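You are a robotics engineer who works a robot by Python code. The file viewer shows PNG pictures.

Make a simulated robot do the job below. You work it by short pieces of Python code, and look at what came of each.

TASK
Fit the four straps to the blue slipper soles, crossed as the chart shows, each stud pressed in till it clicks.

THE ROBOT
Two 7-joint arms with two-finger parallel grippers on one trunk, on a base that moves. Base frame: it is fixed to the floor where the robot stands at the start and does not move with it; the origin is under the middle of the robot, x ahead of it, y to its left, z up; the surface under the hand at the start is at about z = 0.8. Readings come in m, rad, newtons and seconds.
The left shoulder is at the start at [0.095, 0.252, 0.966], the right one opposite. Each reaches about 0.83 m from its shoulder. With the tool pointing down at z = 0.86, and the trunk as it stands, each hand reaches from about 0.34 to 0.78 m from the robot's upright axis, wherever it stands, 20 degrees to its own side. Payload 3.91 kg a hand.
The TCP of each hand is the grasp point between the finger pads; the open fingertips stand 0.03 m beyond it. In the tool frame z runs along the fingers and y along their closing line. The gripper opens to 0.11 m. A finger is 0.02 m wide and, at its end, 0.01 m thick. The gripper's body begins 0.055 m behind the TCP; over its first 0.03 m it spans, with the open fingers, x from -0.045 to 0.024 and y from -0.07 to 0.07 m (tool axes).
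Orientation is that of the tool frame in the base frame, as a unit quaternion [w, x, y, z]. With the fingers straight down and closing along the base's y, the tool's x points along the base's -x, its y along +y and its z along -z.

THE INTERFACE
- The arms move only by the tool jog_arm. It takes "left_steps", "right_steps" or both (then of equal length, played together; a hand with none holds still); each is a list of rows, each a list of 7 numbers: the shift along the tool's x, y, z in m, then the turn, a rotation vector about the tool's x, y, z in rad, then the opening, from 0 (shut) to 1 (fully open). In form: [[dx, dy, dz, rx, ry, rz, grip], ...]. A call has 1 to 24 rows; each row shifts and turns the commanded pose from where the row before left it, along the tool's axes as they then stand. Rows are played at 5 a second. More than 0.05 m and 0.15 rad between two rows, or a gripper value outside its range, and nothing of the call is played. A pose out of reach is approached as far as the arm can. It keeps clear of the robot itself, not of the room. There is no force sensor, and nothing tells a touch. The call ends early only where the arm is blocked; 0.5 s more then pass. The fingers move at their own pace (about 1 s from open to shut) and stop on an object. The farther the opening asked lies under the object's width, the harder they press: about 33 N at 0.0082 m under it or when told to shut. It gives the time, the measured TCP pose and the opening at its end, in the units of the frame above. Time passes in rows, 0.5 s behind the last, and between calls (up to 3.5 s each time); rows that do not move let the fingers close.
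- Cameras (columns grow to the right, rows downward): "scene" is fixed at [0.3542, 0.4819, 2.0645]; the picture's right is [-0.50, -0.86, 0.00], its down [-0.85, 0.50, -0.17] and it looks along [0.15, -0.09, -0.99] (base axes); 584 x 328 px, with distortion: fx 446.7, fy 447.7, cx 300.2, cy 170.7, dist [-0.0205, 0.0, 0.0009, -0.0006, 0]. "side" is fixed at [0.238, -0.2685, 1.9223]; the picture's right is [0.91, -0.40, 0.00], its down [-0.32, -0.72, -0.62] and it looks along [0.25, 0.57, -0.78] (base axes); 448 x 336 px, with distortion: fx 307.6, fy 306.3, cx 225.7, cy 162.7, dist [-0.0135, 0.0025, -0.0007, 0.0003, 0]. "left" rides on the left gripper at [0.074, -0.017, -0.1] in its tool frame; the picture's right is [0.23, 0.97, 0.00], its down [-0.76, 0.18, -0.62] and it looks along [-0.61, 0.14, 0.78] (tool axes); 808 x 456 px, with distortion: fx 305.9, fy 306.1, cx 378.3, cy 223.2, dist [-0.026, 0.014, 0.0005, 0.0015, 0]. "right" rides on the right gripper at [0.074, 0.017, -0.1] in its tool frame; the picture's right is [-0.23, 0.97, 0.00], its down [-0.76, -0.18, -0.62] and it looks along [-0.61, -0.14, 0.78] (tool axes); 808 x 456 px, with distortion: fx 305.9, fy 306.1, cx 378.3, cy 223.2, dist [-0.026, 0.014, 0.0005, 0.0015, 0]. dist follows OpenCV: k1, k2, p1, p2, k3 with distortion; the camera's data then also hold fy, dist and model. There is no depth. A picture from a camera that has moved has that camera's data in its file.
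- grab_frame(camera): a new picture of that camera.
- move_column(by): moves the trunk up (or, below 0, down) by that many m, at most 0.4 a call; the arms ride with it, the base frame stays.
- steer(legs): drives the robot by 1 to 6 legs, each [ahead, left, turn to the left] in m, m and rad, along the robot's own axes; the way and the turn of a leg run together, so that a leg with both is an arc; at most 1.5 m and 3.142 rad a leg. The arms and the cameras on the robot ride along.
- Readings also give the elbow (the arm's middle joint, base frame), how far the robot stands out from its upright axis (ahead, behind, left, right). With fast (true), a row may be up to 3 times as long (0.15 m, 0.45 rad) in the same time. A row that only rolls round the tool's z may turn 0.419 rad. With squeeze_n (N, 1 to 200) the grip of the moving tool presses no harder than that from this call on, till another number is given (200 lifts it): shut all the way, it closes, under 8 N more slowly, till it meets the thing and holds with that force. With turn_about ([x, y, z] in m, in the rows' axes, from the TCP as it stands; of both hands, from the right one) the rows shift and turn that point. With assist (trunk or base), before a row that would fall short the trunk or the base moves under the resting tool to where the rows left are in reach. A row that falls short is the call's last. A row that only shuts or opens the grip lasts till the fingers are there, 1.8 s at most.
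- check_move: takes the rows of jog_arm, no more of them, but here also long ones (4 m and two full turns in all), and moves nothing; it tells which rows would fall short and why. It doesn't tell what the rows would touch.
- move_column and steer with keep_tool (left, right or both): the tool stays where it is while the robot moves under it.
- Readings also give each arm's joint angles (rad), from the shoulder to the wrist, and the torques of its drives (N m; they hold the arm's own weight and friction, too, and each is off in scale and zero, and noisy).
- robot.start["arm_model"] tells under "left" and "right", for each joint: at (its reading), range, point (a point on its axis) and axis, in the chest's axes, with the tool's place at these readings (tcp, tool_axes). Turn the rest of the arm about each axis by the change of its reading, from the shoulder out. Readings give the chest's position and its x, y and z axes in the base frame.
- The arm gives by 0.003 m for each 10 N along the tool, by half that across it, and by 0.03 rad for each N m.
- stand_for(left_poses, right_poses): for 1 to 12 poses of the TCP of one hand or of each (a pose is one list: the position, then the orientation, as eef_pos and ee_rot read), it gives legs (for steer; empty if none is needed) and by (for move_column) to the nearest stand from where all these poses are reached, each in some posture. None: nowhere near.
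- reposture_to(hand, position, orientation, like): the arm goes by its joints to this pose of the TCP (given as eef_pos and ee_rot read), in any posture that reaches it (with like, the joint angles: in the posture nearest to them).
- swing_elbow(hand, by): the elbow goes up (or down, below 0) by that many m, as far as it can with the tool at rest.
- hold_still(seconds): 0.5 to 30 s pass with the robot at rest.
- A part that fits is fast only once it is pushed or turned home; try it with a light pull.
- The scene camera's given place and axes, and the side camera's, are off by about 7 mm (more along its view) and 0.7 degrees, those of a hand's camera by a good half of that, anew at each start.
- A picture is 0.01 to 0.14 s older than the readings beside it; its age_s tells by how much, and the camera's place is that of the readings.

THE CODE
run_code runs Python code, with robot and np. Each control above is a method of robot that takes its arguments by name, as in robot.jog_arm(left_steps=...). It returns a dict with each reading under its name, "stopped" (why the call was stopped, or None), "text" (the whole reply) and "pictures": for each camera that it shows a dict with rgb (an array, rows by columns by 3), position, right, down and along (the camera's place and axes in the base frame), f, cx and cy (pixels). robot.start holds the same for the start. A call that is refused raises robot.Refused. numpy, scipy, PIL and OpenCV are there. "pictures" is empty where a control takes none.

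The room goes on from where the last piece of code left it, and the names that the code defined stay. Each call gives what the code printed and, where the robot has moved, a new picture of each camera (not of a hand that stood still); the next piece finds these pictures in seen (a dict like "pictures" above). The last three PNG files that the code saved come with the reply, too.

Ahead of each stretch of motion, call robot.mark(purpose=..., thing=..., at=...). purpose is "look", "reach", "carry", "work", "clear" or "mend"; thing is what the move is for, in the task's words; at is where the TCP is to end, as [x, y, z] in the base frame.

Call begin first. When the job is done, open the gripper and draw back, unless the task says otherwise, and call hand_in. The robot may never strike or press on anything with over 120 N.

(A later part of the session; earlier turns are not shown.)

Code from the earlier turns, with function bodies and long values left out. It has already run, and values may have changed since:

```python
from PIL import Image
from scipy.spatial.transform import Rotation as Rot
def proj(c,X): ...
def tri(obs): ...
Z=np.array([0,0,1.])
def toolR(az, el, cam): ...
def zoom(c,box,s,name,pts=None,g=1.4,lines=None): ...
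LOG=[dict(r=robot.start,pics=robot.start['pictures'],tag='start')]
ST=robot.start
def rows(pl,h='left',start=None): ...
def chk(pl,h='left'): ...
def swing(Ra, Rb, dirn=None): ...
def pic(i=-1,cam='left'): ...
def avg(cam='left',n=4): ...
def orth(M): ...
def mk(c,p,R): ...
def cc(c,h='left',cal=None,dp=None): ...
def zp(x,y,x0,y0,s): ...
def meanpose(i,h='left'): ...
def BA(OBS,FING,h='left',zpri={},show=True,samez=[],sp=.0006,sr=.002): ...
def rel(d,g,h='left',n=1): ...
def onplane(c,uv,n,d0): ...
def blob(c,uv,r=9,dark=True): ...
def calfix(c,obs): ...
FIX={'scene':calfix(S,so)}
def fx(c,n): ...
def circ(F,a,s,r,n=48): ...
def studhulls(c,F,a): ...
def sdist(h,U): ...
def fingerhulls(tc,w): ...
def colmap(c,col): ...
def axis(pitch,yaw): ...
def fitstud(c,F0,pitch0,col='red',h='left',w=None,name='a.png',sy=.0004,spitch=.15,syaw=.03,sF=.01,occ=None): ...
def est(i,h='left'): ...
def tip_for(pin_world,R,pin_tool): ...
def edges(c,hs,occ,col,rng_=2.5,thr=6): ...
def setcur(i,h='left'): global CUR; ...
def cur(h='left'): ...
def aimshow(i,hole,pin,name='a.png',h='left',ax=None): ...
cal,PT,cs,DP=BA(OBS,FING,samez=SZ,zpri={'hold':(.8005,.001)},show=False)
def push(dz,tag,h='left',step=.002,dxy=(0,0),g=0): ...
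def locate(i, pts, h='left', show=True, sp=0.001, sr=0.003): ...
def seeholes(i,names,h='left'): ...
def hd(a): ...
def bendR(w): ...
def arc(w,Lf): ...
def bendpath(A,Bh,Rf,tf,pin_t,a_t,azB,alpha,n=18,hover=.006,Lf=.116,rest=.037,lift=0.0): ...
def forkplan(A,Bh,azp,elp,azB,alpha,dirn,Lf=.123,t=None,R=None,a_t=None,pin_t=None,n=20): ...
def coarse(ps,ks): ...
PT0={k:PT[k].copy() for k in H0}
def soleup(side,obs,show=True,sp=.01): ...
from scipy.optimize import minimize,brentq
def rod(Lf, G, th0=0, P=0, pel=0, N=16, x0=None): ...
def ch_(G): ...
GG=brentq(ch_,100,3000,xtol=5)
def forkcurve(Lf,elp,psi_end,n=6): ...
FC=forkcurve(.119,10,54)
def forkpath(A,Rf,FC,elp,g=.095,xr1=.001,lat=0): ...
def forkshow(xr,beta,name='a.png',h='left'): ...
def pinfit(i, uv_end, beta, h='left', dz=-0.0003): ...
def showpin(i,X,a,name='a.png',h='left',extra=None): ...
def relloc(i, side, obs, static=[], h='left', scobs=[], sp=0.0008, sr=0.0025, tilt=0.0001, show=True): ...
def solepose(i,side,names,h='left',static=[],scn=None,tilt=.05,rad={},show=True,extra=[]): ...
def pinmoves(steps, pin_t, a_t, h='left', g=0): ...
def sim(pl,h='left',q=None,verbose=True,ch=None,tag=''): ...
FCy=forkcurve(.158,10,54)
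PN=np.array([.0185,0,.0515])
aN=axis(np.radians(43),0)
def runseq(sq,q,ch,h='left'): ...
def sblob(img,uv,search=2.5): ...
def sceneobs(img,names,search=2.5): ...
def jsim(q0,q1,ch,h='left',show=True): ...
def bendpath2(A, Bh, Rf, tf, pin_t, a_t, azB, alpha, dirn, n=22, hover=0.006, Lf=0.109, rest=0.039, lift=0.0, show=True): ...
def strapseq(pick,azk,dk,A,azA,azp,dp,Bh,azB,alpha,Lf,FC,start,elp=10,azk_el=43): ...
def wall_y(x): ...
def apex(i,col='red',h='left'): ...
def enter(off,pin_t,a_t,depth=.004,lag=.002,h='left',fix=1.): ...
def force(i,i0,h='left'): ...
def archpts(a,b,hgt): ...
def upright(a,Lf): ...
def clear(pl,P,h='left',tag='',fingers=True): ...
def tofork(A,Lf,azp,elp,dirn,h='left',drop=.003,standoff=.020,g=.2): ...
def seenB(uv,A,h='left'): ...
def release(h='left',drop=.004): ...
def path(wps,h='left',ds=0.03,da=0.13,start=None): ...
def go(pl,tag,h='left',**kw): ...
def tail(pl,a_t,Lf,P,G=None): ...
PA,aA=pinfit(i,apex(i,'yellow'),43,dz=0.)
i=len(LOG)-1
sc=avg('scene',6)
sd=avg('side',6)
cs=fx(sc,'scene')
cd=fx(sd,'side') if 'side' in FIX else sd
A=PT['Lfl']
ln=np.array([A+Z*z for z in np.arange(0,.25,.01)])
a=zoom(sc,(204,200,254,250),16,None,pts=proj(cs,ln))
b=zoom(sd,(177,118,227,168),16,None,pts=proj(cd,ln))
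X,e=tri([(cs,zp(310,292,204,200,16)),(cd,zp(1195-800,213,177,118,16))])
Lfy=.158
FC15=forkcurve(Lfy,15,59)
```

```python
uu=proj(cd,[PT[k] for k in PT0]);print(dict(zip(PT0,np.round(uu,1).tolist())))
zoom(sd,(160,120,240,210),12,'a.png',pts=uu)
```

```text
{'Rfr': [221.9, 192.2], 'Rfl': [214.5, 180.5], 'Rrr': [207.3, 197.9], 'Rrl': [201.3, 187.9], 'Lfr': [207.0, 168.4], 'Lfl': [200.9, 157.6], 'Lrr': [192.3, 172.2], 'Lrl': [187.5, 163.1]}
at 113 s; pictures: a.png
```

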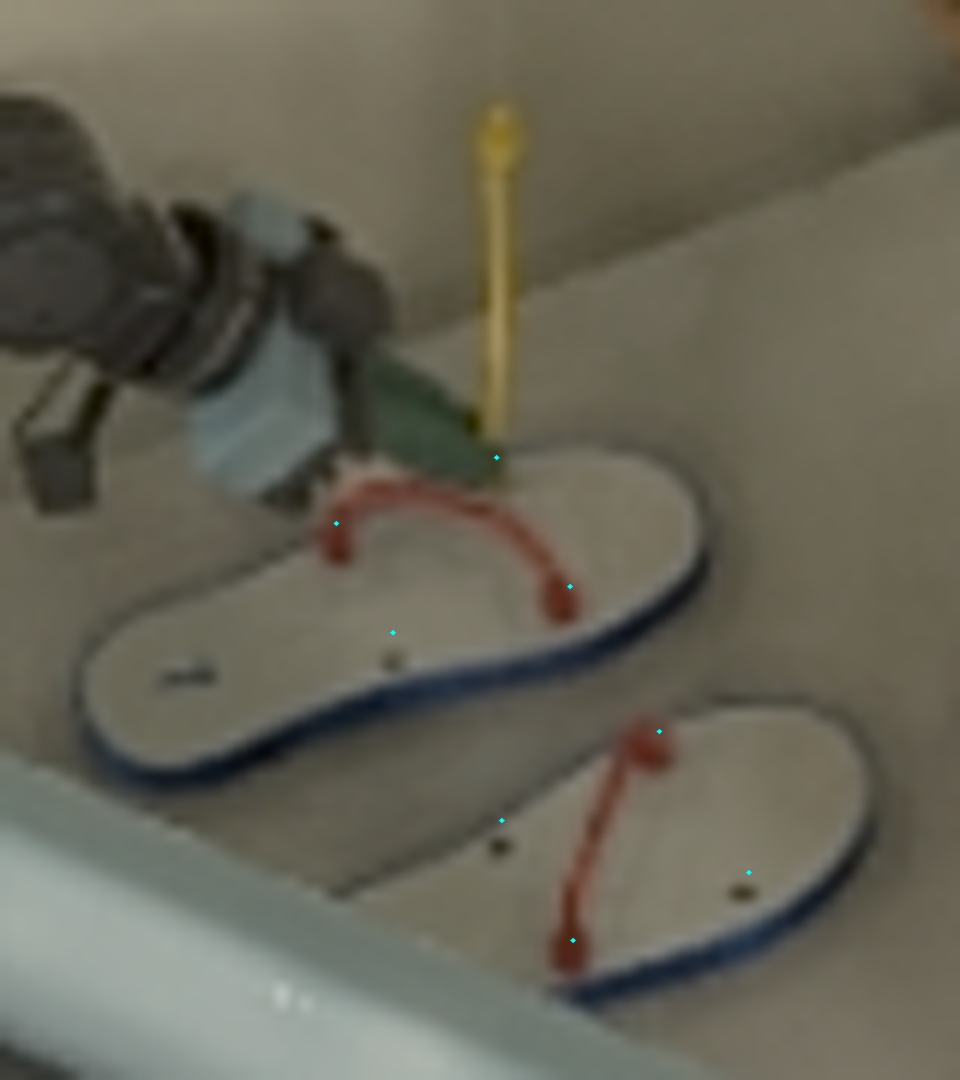

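```python
X,e=tri([(cs,zp(310,292,204,200,16)),(cd,np.array(zp(1195-800,213,177,118,16))-[-.1,2.8])]);print(X,e,X-PT['Lfl'])
# drop the sole, release, fork plan
t,R=cur();print(t,np.round(R,3))
pl,Rf=tofork(PT['Lfl'],.156,172,15,-1,drop=.005,g=.15)
for k,(a,b,g) in enumerate(pl): print(k,np.round(a,4),round(g,3),np.round(b[:,2],2))
clear(pl,archpts('Lfr','Lrl',.04),tag='red');clear(pl[3:],upright('Lfl',.158),tag='yellow')
chk(pl)
```

```text
[0.4969 0.5944 1.0127] [np.float64(0.0028278194089349667), np.float64(0.0028278194089349706)] [ 0.0112 -0.0062  0.1947]
[0.4845 0.6007 0.8395] [[-0.715  0.212  0.666]
 [ 0.156  0.977 -0.143]
 [-0.681  0.001 -0.732]]
0 [0.4845 0.6007 0.8345] 0 [ 0.67 -0.14 -0.73]
1 [0.4845 0.6007 0.8345] 0.15 [ 0.67 -0.14 -0.73]
2 [0.4783 0.6021 0.8427] 0.15 [ 0.68 -0.14 -0.72]
3 [0.4721 0.6034 0.8509] 0.15 [ 0.69 -0.14 -0.71]
4 [0.4658 0.6047 0.859 ] 0.15 [ 0.71 -0.14 -0.69]
5 [0.4646 0.6048 0.8684] 0.15 [ 0.72 -0.16 -0.68]
6 [0.4633 0.6049 0.8777] 0.15 [ 0.73 -0.18 -0.66]
7 [0.4621 0.6049 0.8871] 0.15 [ 0.75 -0.19 -0.64]
8 [0.4608 0.605  0.8965] 0.15 [ 0.76 -0.2  -0.61]
9 [0.4596 0.605  0.9058] 0.15 [ 0.78 -0.2  -0.59]
10 [0.4583 0.6051 0.9152] 0.15 [ 0.8  -0.2  -0.57]
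11 [0.457  0.6051 0.9246] 0.15 [ 0.81 -0.2  -0.55]
12 [0.4558 0.6052 0.9339] 0.15 [ 0.83 -0.19 -0.52]
13 [0.4545 0.6053 0.9433] 0.15 [ 0.85 -0.18 -0.5 ]
14 [0.4533 0.6053 0.9526] 0.15 [ 0.86 -0.16 -0.48]
15 [0.452  0.6054 0.962 ] 0.15 [ 0.87 -0.14 -0.47]
16 [0.4532 0.6052 0.9654] 0.145 [ 0.88 -0.16 -0.45]
17 [0.4543 0.6051 0.9688] 0.141 [ 0.88 -0.17 -0.44]
18 [0.4555 0.6049 0.9723] 0.136 [ 0.89 -0.18 -0.42]
19 [0.4566 0.6047 0.9757] 0.132 [ 0.9  -0.18 -0.4 ]
20 [0.4578 0.6046 0.9791] 0.127 [ 0.91 -0.19 -0.38]
21 [0.4589 0.6044 0.9825] 0.122 [ 0.91 -0.19 -0.36]
22 [0.4601 0.6042 0.9859] 0.118 [ 0.92 -0.18 -0.34]
23 [0.4612 0.6041 0.9893] 0.113 [ 0.93 -0.18 -0.32]
24 [0.4624 0.6039 0.9928] 0.109 [ 0.94 -0.17 -0.3 ]
25 [0.4636 0.6038 0.9962] 0.104 [ 0.94 -0.16 -0.29]
26 [0.4647 0.6036 0.9996] 0.1 [ 0.95 -0.15 -0.27]
27 [0.4659 0.6034 1.003 ] 0.095 [ 0.96 -0.13 -0.26]
red clear {'body': (0.025, 1), 'top': (0.03, 1), 'cam': (0.075, 0), 'wrist': (0.082, 1), 'finger': (0.002, 2)}
yellow clear {'body': (0.054, 0), 'top': (0.039, 0), 'cam': (0.135, 19), 'wrist': (0.093, 0), 'finger': (0.007, 0)}
every row is in reach
at 113 s; pictures: scene, side
```

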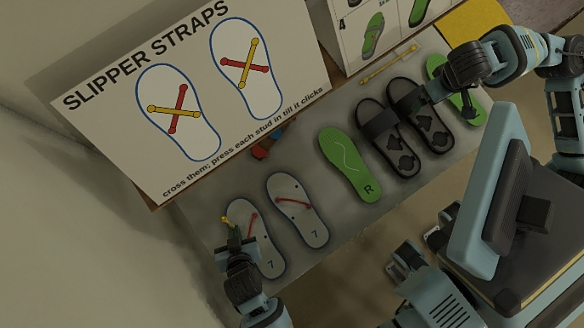

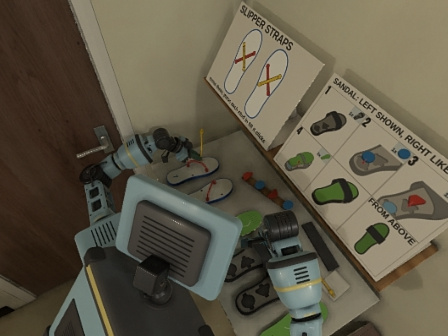

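```python
from scipy.interpolate import PchipInterpolator
def tofork2(A,Lf,azp,elp,dirn,h='left',drop=.004,standoff=.022,g=.15,back=.034,n=None,first=(.022,.008)):
    t,R=cur(h);Rf=toolR(azp,elp,'up');hh=hd(azp+180);f,roll=swing(R,Rf,dirn);Bc=A+Z*(Lf+.028);t1=t-Z*drop
    n=n or int(np.ceil(np.hypot(roll,np.arccos(R[:,2]@Rf[:,2]))/.143))+2
    P=PchipInterpolator([0,.12,.6,1],[t1,t1-first[0]*R[:,2]+[0,0,first[1]],Bc-back*hh-Z*.045,Bc-standoff*hh+Z*.001])
    ss=np.linspace(0,1,n+1)[1:];w=np.r_[.1,.35,.7,np.ones(n-3)];u=np.cumsum(w)/w.sum()
    return [(t1,R,0),(t1,R,g)]+[(P(s),f(uu),np.interp(s,[0,.6,1],[g,g,.095])) for s,uu in zip(ss,u)],Rf
pl,Rf=tofork2(PT['Lfl'],.159,172,15,-1,drop=.005,n=26)
print(np.abs(np.array(rows(pl)))[:,:6].max(0),max(np.linalg.norm(r[3:6]) for r in rows(pl)))
sim(pl);clear(pl,archpts('Lfr','Lrl',.04),tag='red');clear(pl[4:],upright('Lfl',.158),tag='yellow');chk(pl)
```

```text
[0.0038 0.0051 0.0094 0.0233 0.0232 0.1318] 0.13381183756815113
 n 28 err 0.0000 margin 0.08 (j7) ledge 0.221 wall 0.016 bodyz 0.880 camz 0.861 armz 0.926 q [ 0.61  1.19  0.76  1.86  1.6  -1.04  2.92] el [0.03 0.58 0.86]
red clear {'body': (0.025, 1), 'top': (0.03, 1), 'cam': (0.075, 0), 'wrist': (0.082, 1), 'finger': (0.003, 2)}
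yellow clear {'body': (0.054, 0), 'top': (0.039, 0), 'cam': (0.137, 16), 'wrist': (0.093, 0), 'finger': (0.007, 0)}
every row is in reach
at 113 s; pictures: scene, side
```

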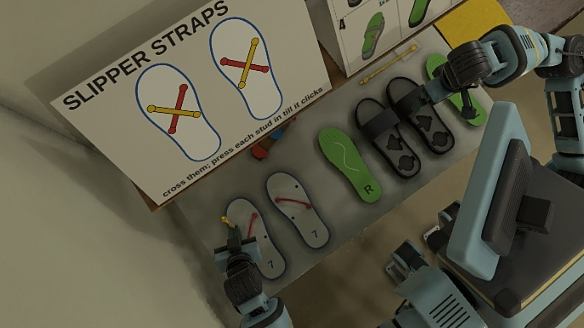

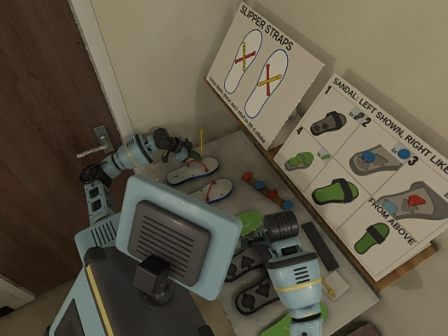

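```python
pl,Rf=tofork2(PT['Lfl'],.159,172,15,-1,drop=.005,n=24)
print(max(np.linalg.norm(r[3:6]) for r in rows(pl)))
tc_=lambda x:[float(v) for v in x[0]-.03*x[1][:,2]]
robot.mark(purpose='clear',thing='first stud of the yellow strap, left sole',at=tc_(pl[1]))
go(pl[:2],'rel3')
robot.mark(purpose='reach',thing='free stud of the yellow strap, left sole',at=tc_(pl[-1]))
go(pl[2:],'tofork3');i=len(LOG)-1;LOG[i]['pics']['left']=avg('left',4)
c=cc(pic(i,'left'),'left',None,meanpose(i,'left'))
ln=np.array([PT['Lfl']+Z*z for z in np.arange(0,.25,.01)])
zoom(pic(i),(280,60,480,300),4,'a.png',pts=proj(c,ln),g=1.8)
```

```text
0.1458935656822551
57 rel3 tip [0.4845 0.6014 0.8354] err mm [0.  0.7 0.9] rot [ 0.002 -0.001  0.002] open 0.0163 q [0.67, 1.421, 0.223, 1.714, 1.635, -1.094, -0.265] elbow [0.0436, 0.5957, 0.9227]
58 tofork3 tip [0.4628 0.6035 1.0057] err mm [-1.1 -0.2 -0.3] rot [-0.002 -0.002  0.004] open 0.0112 q [0.7, 1.141, 0.726, 1.869, 1.553, -1.105, 2.936] elbow [0.0431, 0.574, 0.8466]
at 120 s; pictures: scene, left, side, a.png
```

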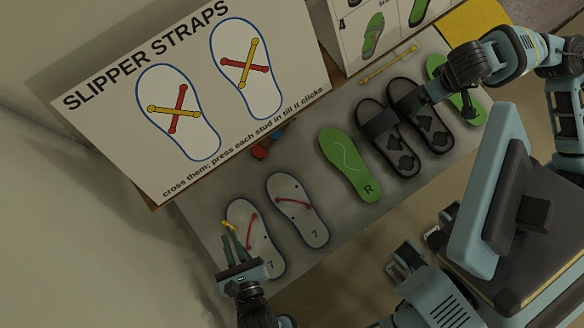

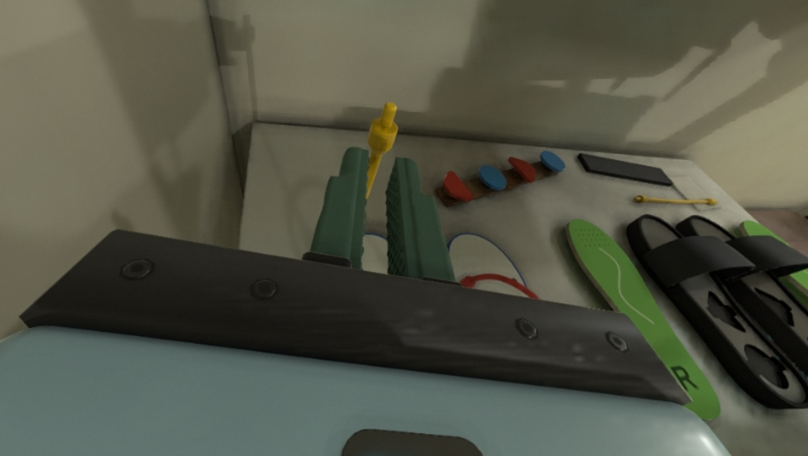

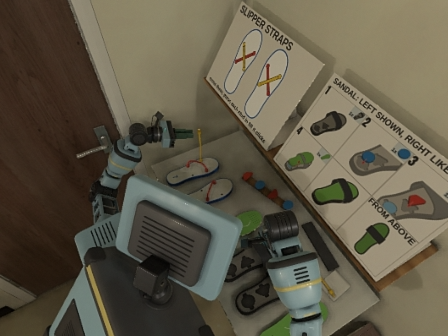

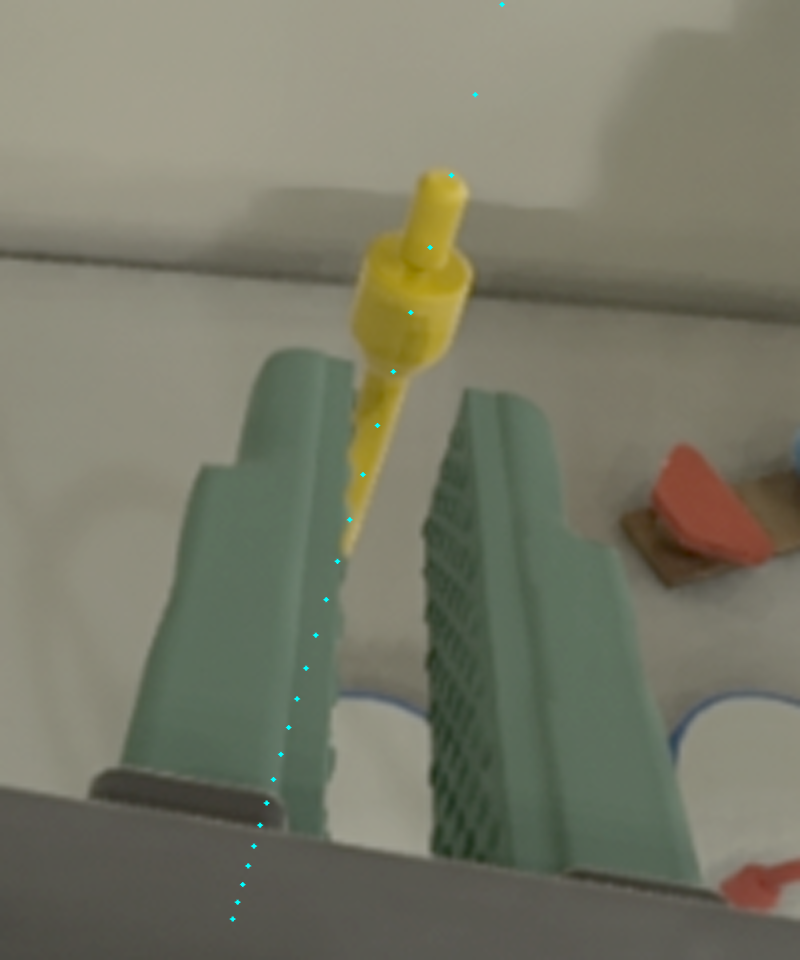

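```python
sc=avg('scene',6);cs=fx(sc,'scene');i=58
c=cc(pic(i,'left'),'left',None,meanpose(i,'left'))
A=PT['Lfl'];ln=np.array([A+Z*z for z in np.arange(0,.25,.01)])
a=zoom(sc,(204,200,254,250),16,None,pts=proj(cs,ln))
b=zoom(pic(i),(355,95,418,158),800/63,None,g=1.5)
Image.fromarray(np.hstack([a,b[:800,:800]])).save('a.png')
print(seenB(zp(443,183,280,60,4),A));print(seenB(zp(422,267,280,60,4),A))
```

```text
(array([0.4858, 0.6013, 1.0267]), array([ 0.026 , -0.0001,  0.0468]))
(array([0.4857, 0.6008, 1.015 ]), array([0.0146, 0.0003, 0.0498]))
at 120 s; pictures: a.png
```

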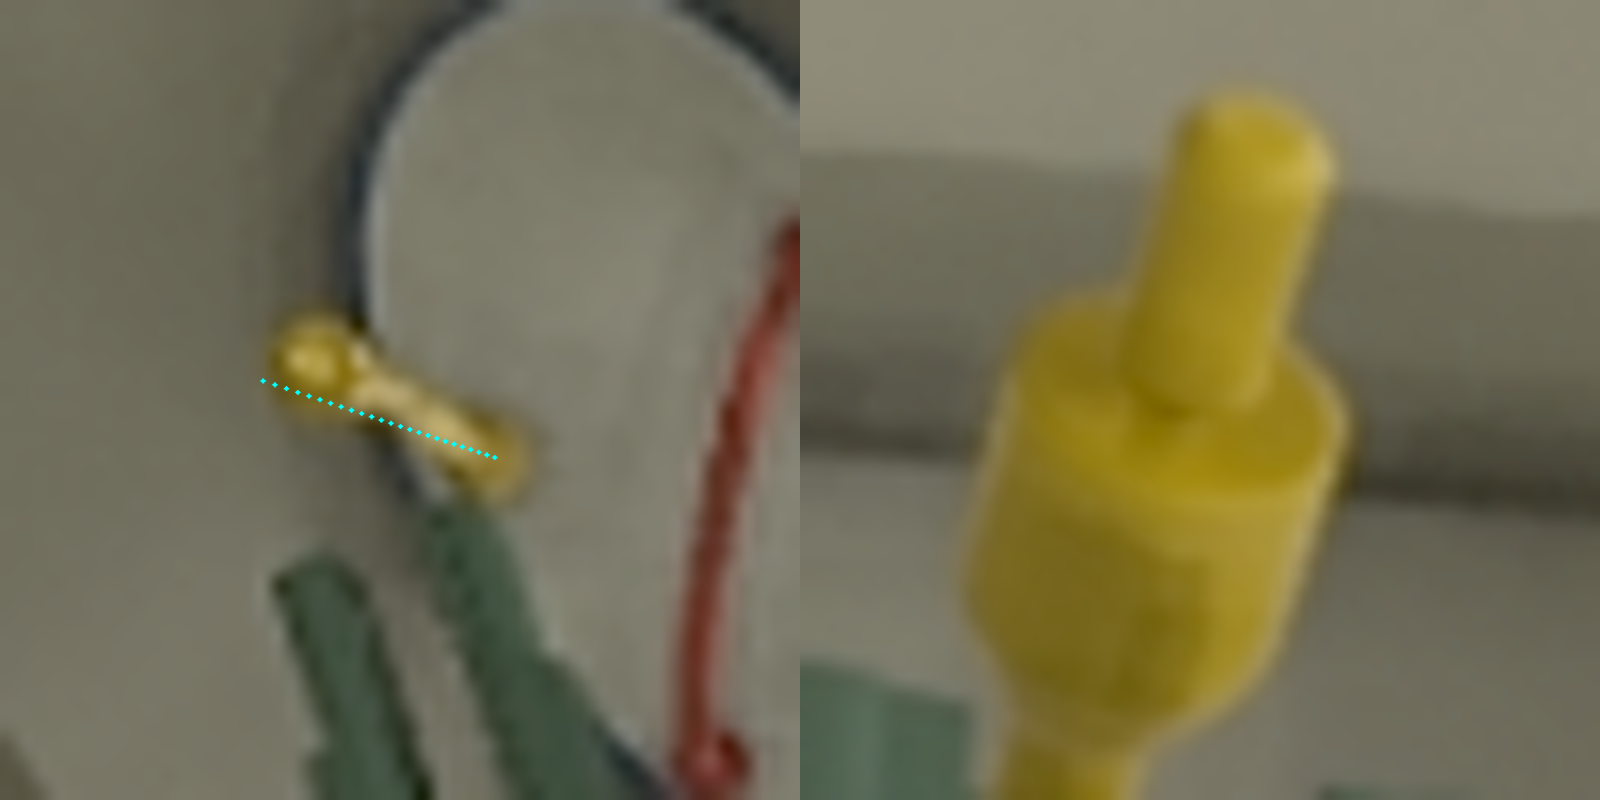

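```python
uF=zp(1185-800,396,355,95,800/63)
X,e=tri([(cs,zp(320,364,204,200,16)),(c,uF)]);print(X,e,X-A, 'Lf',X[2]-.818-.034)
print(seenB(uF,A))
# width check: collar diameter 14 mm
w=np.hypot(*(np.array(zp(1005-800,375,355,95,800/63))-np.array(zp(1345-800,425,355,95,800/63))));print(w, .014*306/w,(X-c['position'])@c['along'])
```

```text
[0.4901 0.5988 1.0117] [np.float64(0.0011174768080586782), np.float64(0.0011174768080587437)] [ 0.0045 -0.0019  0.1937] Lf 0.15972827446925822
(array([0.4857, 0.6011, 1.0153]), array([0.0149, 0.0001, 0.0498]))
27.06297343696732 0.15829746165837666 0.15681471998204577
at 120 s; pictures: none, as the robot has not moved
```

```python
Lfy=.160
FC15=forkcurve(Lfy,15,59);print(np.round(FC15,4))
Af=np.array([.4857,.6010,.818])
fp=forkpath(Af+[0,0,.0005],Rf,FC15,15)
t,R=cur()
pl=[((t+fp[0][0])/2,Rf,.095)]+fp
print(np.round([x[0] for x in pl],4))
sim(pl);chk(pl)
```

```text
[[ 9.8333  1.5756  0.0181  0.1638]
 [19.6667  3.4724  0.037   0.1599]
 [29.5     5.8275  0.0544  0.1537]
 [39.3333  9.2281  0.0713  0.1449]
 [49.1667 14.0789  0.0866  0.1341]
 [59.     21.4986  0.1007  0.1209]]
[[0.4727 0.6028 1.0055]
 [0.4825 0.6015 1.0051]
 [0.5    0.599  1.0035]
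 [0.5185 0.5964 0.9988]
 [0.5357 0.594  0.9918]
 [0.5525 0.5916 0.9821]
 [0.5678 0.5895 0.9704]
 [0.582  0.5875 0.9562]]
 n 8 err 0.0000 margin 0.04 (j7) ledge 0.185 wall 0.021 bodyz 0.935 camz 1.055 armz 0.911 q [ 1.19  1.29 -0.15  1.67  1.56 -0.69  2.95] el [0.09 0.59 0.9 ]
every row is in reach
at 120 s; pictures: scene, side
```

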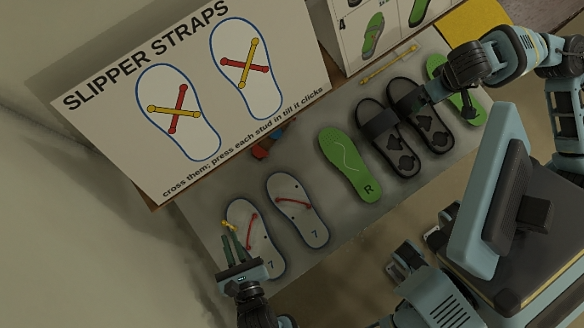

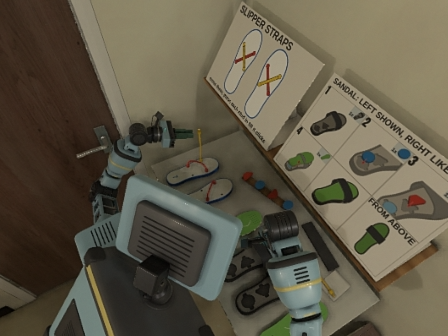

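```python
def resample(pl,start,steps):
    P=np.array([start]+[x[0] for x in pl]);s=np.r_[0,np.cumsum(np.linalg.norm(np.diff(P,axis=0),axis=1))];F=PchipInterpolator(s,P)
    u=np.cumsum(steps);u=u/u[-1]*s[-1];return [(F(x),pl[-1][1],pl[-1][2]) for x in u]
pl=resample(fp,cur()[0],[8,8,5,5,7,9,11,12,12,12,12,12,10,7,4])
print(np.round([np.linalg.norm(r[:3]) for r in rows(pl)],4))
robot.mark(purpose='reach',thing='free stud of the yellow strap, left sole',at=tc_(pl[-1]))
go(pl,'fork3');i=len(LOG)-1;LOG[i]['pics']['left']=avg('left',4)
forkshow(.003,45)
```

```text
[0.008  0.008  0.005  0.005  0.007  0.009  0.0111 0.012  0.012  0.0121 0.012  0.0121 0.01   0.007  0.004 ]
59 fork3 tip [0.5818 0.5859 0.9558] err mm [-0.2 -1.5 -0.4] rot [-0.    -0.    -0.005] open 0.0105 q [1.176, 1.257, -0.11, 1.667, 1.536, -0.719, 2.937] elbow [0.0931, 0.5844, 0.8875]
at 123 s; pictures: scene, left, side, a.png
```

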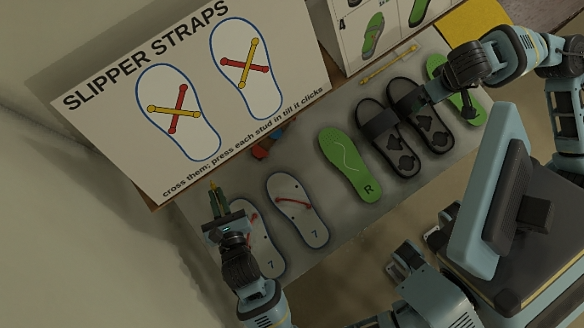

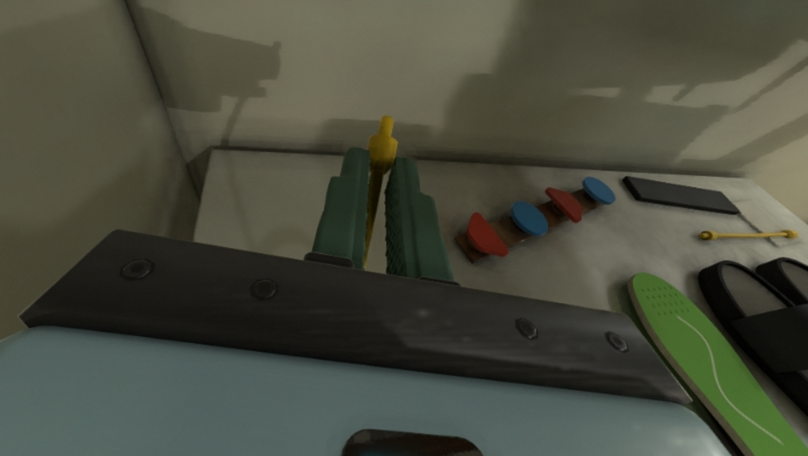

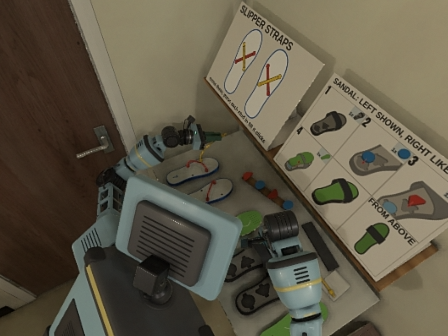

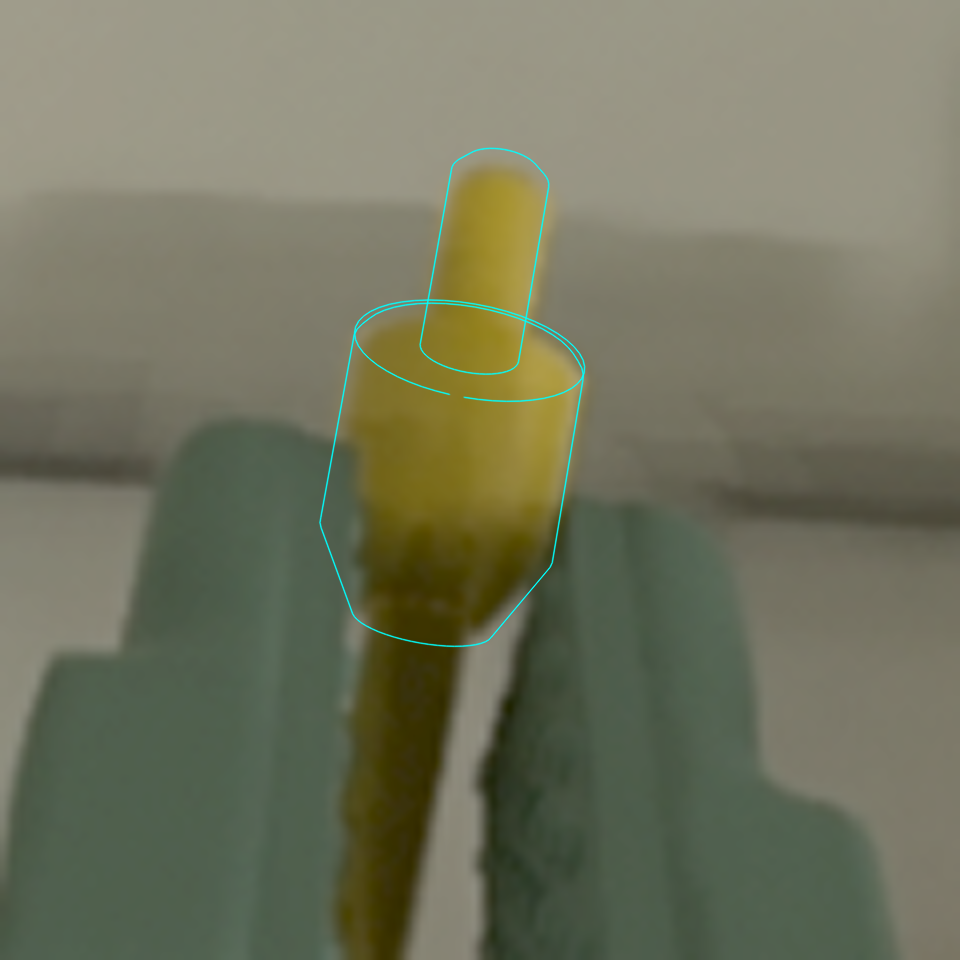

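```python
t,R=cur();go([(t,R,0)],'close3b');i=len(LOG)-1;LOG[i]['pics']['left']=avg('left',6)
PB,aB=pinfit(i,apex(i,'yellow'),44);print(PB,aB,ST['left_opening'])
showpin(i,PB,aB)
sc=avg('scene',6);sd=avg('side',6)
```

```text
60 close3b tip [0.5815 0.5861 0.9561] err mm [-0.7 -0.4  0.7] rot [-0.001  0.     0.001] open 0.0054 q [1.176, 1.257, -0.108, 1.667, 1.536, -0.719, 2.937] elbow [0.0931, 0.5844, 0.8875]
[0.0181 0.0002 0.0513] [0.6947 0.     0.7193] 0.0054
at 124 s; pictures: scene, left, side, a.png
```

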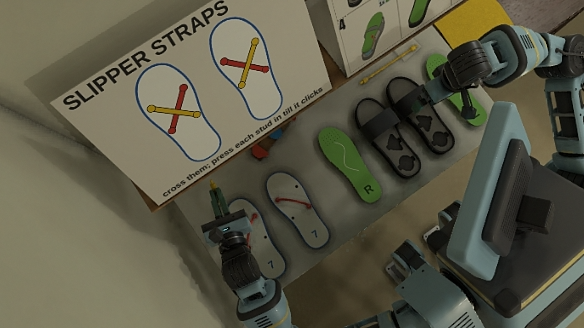

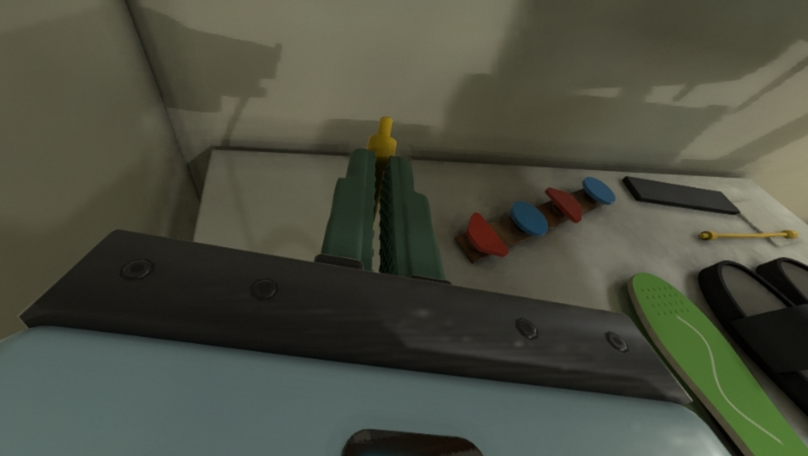

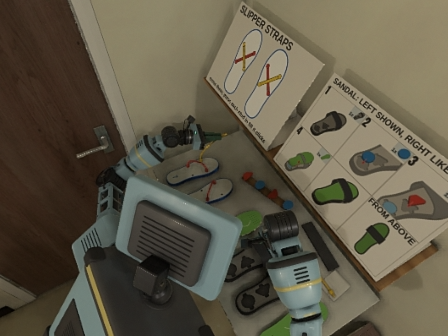

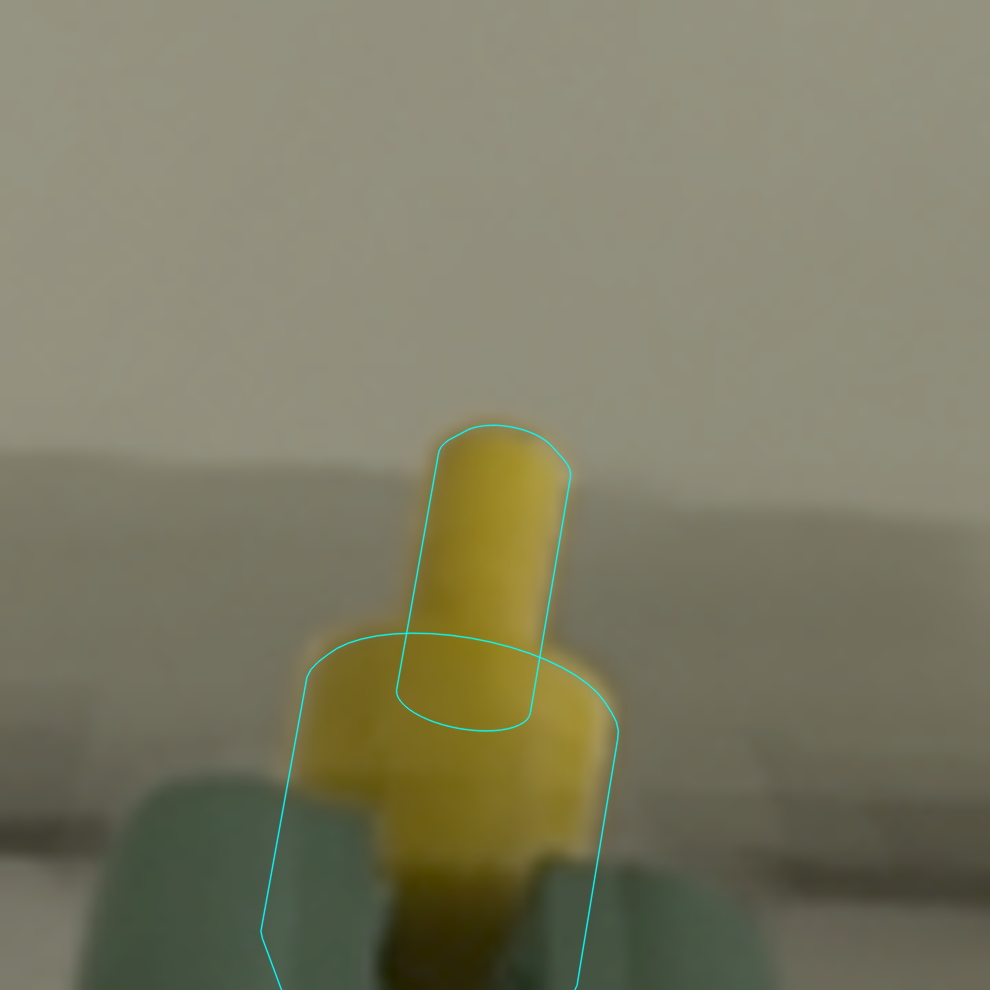

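```python
i=60;iFree=60
PB,aB=pinfit(i,apex(i,'yellow'),42);print(PB,aB)
soleup('L',sceneobs(sc,['Lrr']));print(PT['Lrr'],PT['Lfl'])
REDL=archpts('Lfr','Lrl',.04);REDR=archpts('Rfl','Rrr',.04)
def herm(A,Pe,ae,Lf):
    # strap between the sole's cone and the hand as a cubic of the right length
    s=np.linspace(0,1,40)[:,None];P0=A+Z*.017
    cv=lambda m:(2*s**3-3*s**2+1)*P0+(s**3-2*s**2+s)*m*Z+(-2*s**3+3*s**2)*Pe+(s**3-s**2)*m*ae
    ln=lambda m:np.linalg.norm(np.diff(cv(m),axis=0),axis=1).sum()-Lf
    return cv(brentq(ln,1e-3,1)) if ln(1e-3)<0 else cv(1e-3)
def strapclear(pl,A,pin_t,a_t,Lf,P):
    out=[]
    for t,R,g in pl:
        pin=t-.03*R[:,2]+R@pin_t;a=R@a_t;C=herm(A,pin-.029*a,a,Lf);S=pin-np.linspace(0,.029,8)[:,None]*a
        out.append((np.linalg.norm(C[:,None]-P[None],axis=2).min()-.007,np.linalg.norm(S[:,None]-P[None],axis=2).min()-.0105,*pin,C[:,2].max()))
    return np.array(out)
t,R=cur()
for azB,alpha in((140,3),(145,3),(150,3),(160,3)):
    bp=bendpath2(PT['Lfl'],PT['Lrr'],R,t,PB,aB,azB,alpha,1,Lf=.150);sim(bp,tag=f'{azB}');clear(bp,REDL,tag='redL');clear(bp,REDR,tag='redR')
bp=bendpath2(PT['Lfl'],PT['Lrr'],R,t,PB,aB,145,3,1,Lf=.150)
print(np.round(strapclear(bp,PT['Lfl'],PB,aB,.160,np.vstack([REDL,REDR])),3))
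```

```text
[0.0179 0.0002 0.0517] [0.6691 0.     0.7431]
sole L [0.0042 0.0028 0.0317] [ 0. -0.]
[0.4227 0.5379 0.818 ] [0.486  0.6012 0.818 ]
twist [5, 4, -49, -41] offsets [ 0.0131 -0.0031 -0.0069] [0.0067 0.0067 0.0254] roll 3.41
140 n 26 err 0.0002 margin 0.17 (j7) ledge 0.174 wall 0.018 bodyz 0.885 camz 0.882 armz 0.912 q [ 0.6   1.33  0.45  1.74  1.9  -1.46 -0.67] el [0.04 0.59 0.9 ]
redL clear {'body': (0.028, 12), 'top': (0.058, 25), 'cam': (0.116, 25), 'wrist': (0.09, 0), 'finger': (0.017, 25)}
redR clear {'body': (0.08, 9), 'top': (0.105, 12), 'cam': (0.116, 13), 'wrist': (0.147, 11), 'finger': (0.034, 15)}
twist [6, 6, -50, -46] offsets [ 0.0131 -0.0031 -0.0069] [0.0067 0.0067 0.0254] roll 3.36
145 n 25 err 0.0000 margin 0.17 (j7) ledge 0.174 wall 0.027 bodyz 0.885 camz 0.883 armz 0.912 q [ 1.51  1.73 -0.8   1.8   2.2  -1.07 -0.75] el [0.   0.59 1.  ]
redL clear {'body': (0.028, 12), 'top': (0.061, 24), 'cam': (0.12, 24), 'wrist': (0.09, 0), 'finger': (0.018, 24)}
redR clear {'body': (0.078, 9), 'top': (0.103, 12), 'cam': (0.112, 12), 'wrist': (0.144, 11), 'finger': (0.034, 15)}
twist [7, 8, -51, -51] offsets [ 0.0131 -0.0031 -0.0069] [0.0067 0.0067 0.0254] roll 3.31
150 n 25 err 0.0000 margin 0.17 (j7) ledge 0.174 wall 0.036 bodyz 0.885 camz 0.884 armz 0.912 q [ 1.51  1.76 -0.81  1.85  2.16 -1.   -0.64] el [-0.01  0.59  1.01]
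redL clear {'body': (0.029, 12), 'top': (0.062, 13), 'cam': (0.125, 24), 'wrist': (0.09, 0), 'finger': (0.018, 24)}
redR clear {'body': (0.076, 9), 'top': (0.102, 12), 'cam': (0.109, 13), 'wrist': (0.142, 12), 'finger': (0.033, 15)}
twist [9, 11, -53, -61] offsets [ 0.0131 -0.0031 -0.0069] [0.0067 0.0067 0.0254] roll 3.22
160 n 24 err 0.0000 margin 0.16 (j7) ledge 0.173 wall 0.036 bodyz 0.886 camz 0.885 armz 0.912 q [ 1.48  1.82 -0.8   1.95  2.04 -0.88 -0.39] el [-0.02  0.58  1.02]
redL clear {'body': (0.029, 11), 'top': (0.063, 12), 'cam': (0.133, 11), 'wrist': (0.09, 0), 'finger': (0.02, 23)}
redR clear {'body': (0.072, 9), 'top': (0.098, 12), 'cam': (0.101, 13), 'wrist': (0.136, 12), 'finger': (0.032, 15)}
twist [6, 6, -50, -46] offsets [ 0.0131 -0.0031 -0.0069] [0.0067 0.0067 0.0254] roll 3.36
[[0.046 0.129 0.607 0.571 0.966 0.954]
 [0.046 0.125 0.605 0.559 0.964 0.953]
 [0.045 0.122 0.604 0.547 0.96  0.951]
 [0.045 0.118 0.601 0.536 0.956 0.948]
 [0.044 0.114 0.598 0.525 0.951 0.945]
 [0.043 0.109 0.593 0.515 0.945 0.941]
 [0.042 0.104 0.589 0.505 0.939 0.937]
 [0.041 0.099 0.583 0.497 0.932 0.933]
 [0.04  0.094 0.577 0.489 0.925 0.928]
 [0.039 0.089 0.57  0.483 0.917 0.923]
 [0.038 0.079 0.562 0.478 0.909 0.919]
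 [0.036 0.066 0.553 0.473 0.901 0.916]
 [0.034 0.05  0.541 0.469 0.893 0.913]
 [0.031 0.033 0.525 0.466 0.885 0.911]
 [0.028 0.015 0.506 0.466 0.877 0.909]
 [0.025 0.007 0.487 0.468 0.87  0.908]
 [0.023 0.021 0.468 0.475 0.863 0.907]
 [0.022 0.039 0.451 0.483 0.856 0.906]
 [0.021 0.042 0.438 0.493 0.85  0.905]
 [0.021 0.041 0.429 0.504 0.844 0.904]
 [0.021 0.04  0.423 0.513 0.839 0.903]
 [0.02  0.039 0.42  0.521 0.834 0.903]
 [0.02  0.037 0.419 0.528 0.83  0.902]
 [0.02  0.035 0.421 0.533 0.827 0.902]
 [0.019 0.034 0.423 0.538 0.824 0.901]]
at 124 s; pictures: none, as the robot has not moved
```

```python
bp=bendpath2(PT['Lfl'],PT['Lrr'],R,t,PB,aB,145,3,1,Lf=.146,lift=.014,hover=.007,n=24)
bp=bp if len(bp)<=24 else bp
print(len(bp),max(np.linalg.norm(r[3:6]) for r in rows(bp)),max(np.linalg.norm(r[:3]) for r in rows(bp)))
s_=strapclear(bp,PT['Lfl'],PB,aB,.160,np.vstack([REDL,REDR]));print(np.round(s_[10:],3));sim(bp);chk(bp)
```

```text
twist [6, 6, -50, -46] offsets [ 0.015  -0.0033 -0.0036] [0.0049 0.0049 0.0265] roll 3.36
25 0.1374230043179077 0.017703368713630076
[[0.037 0.083 0.561 0.479 0.917 0.927]
 [0.036 0.071 0.552 0.475 0.91  0.924]
 [0.034 0.057 0.54  0.471 0.904 0.921]
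 [0.031 0.04  0.524 0.468 0.897 0.919]
 [0.029 0.025 0.506 0.467 0.89  0.918]
 [0.026 0.017 0.486 0.47  0.884 0.917]
 [0.025 0.024 0.468 0.476 0.877 0.916]
 [0.024 0.04  0.452 0.485 0.871 0.915]
 [0.024 0.043 0.439 0.494 0.864 0.913]
 [0.024 0.041 0.43  0.504 0.857 0.912]
 [0.024 0.039 0.424 0.514 0.851 0.91 ]
 [0.023 0.037 0.421 0.521 0.844 0.908]
 [0.023 0.035 0.42  0.528 0.838 0.906]
 [0.021 0.034 0.421 0.533 0.831 0.904]
 [0.02  0.034 0.423 0.538 0.825 0.902]]
 n 25 err 0.0000 margin 0.17 (j7) ledge 0.173 wall 0.027 bodyz 0.898 camz 0.884 armz 0.912 q [ 1.51  1.73 -0.8   1.8   2.2  -1.08 -0.75] el [0.   0.59 1.  ]
every row is in reach
at 124 s; pictures: scene, side
```

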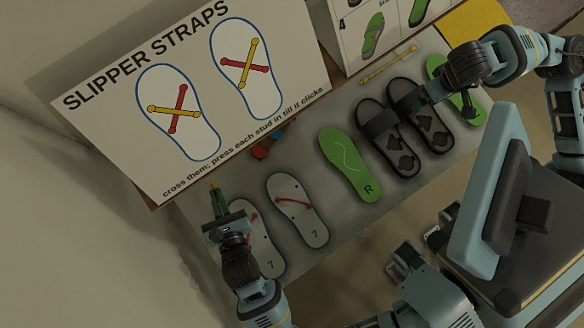

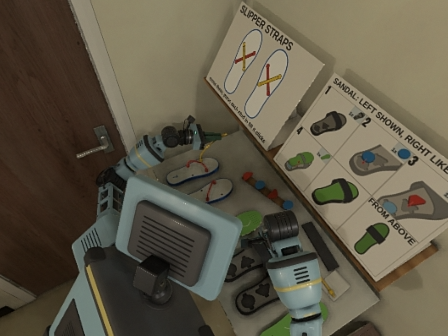

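```python
def bendpath2(A,Bh,Rf,tf,pin_t,a_t,azB,alpha,dirn,n=22,hover=.006,Lf=.109,rest=.039,lift=0.,show=True):
    # the hand keeps its heading and rolls; the stud's place follows the strap's free arc
    d=(Bh-A)*[1,1,0];d/=np.linalg.norm(d);el=np.degrees(np.arcsin(a_t[2]));Rend=bendR(-np.radians(alpha)*d)@toolR(azB,el,'down')
    f,roll=swing(Rf,Rend,dirn);n=max(n,int(np.ceil(np.hypot(roll,np.arccos(Rf[:,2]@Rend[:,2]))/.147)))
    def wof(s):
        a=f(s)@a_t;th=np.arccos(np.clip(a[2],-1,1));u=np.r_[a[:2],0];u/=np.linalg.norm(u)+1e-9;k=np.clip((s-.45)/.5,0,1);k=k*k*(3-2*k);u=u*(1-k)+d*k;return th*u/np.linalg.norm(u)
    pinp=lambda s:A+Z*.017+arc(wof(s),Lf)+rest*(f(s)@a_t)
    o0=(tf-.03*Rf[:,2]+Rf@pin_t)-pinp(0);o1=Bh+Z*hover-pinp(1)
    out=[(tip_for(pinp(s)+o0*(1-s)+o1*s+Z*lift*np.sin(np.pi*s**2),f(s),pin_t),f(s),0) for s in np.linspace(0,1,n+1)[1:]]
    if show:
        R0=bendR(wof(0)).T@Rf;print('twist',[int(np.degrees(Rot.from_matrix(R0.T@bendR(wof(s)).T@f(s)).as_rotvec()@a_t)) for s in(.25,.5,.75,1)],'offsets',o0,o1,'roll %.2f'%roll)
    return out
t,R=cur()
bp=bendpath2(PT['Lfl'],PT['Lrr'],R,t,PB,aB,145,3,1,Lf=.146,lift=.014,hover=.008,n=24);print(len(bp))
robot.mark(purpose='carry',thing='second stud of the yellow strap over the red one to the left sole rear-right hole',at=tc_(bp[-1]))
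go(bp,'bend3');i=len(LOG)-1;LOG[i]['pics']['left']=avg('left',6)
PB2,aB2=pinfit(i,apex(i,'yellow'),42);print(PB2)
print(showpin(i,PB,aB))
sc=avg('scene',6);cs=fx(sc,'scene');uu=proj(cs,[PT[k] for k in PT0])
zoom(sc,(uu[:,0].min()-40,uu[:,1].min()-40,uu[:,0].max()+40,uu[:,1].max()+40),6,'b.png',pts=uu)
```

```text
twist [6, 6, -50, -46] offsets [ 0.015  -0.0033 -0.0036] [0.0049 0.0049 0.0275] roll 3.36
24
61 bend3 tip [0.4211 0.5377 0.8589] err mm [-1.5 -1.8  4.9] rot [ 0.012 -0.003  0.003] open 0.0054 q [1.447, 1.735, -0.726, 1.789, 2.199, -1.077, -0.745] elbow [0.0007, 0.5864, 1.0026]
[ 0.018  -0.0004  0.0517]
(341, 78)
at 129 s; pictures: scene, right, left, side, a.png, b.png
```

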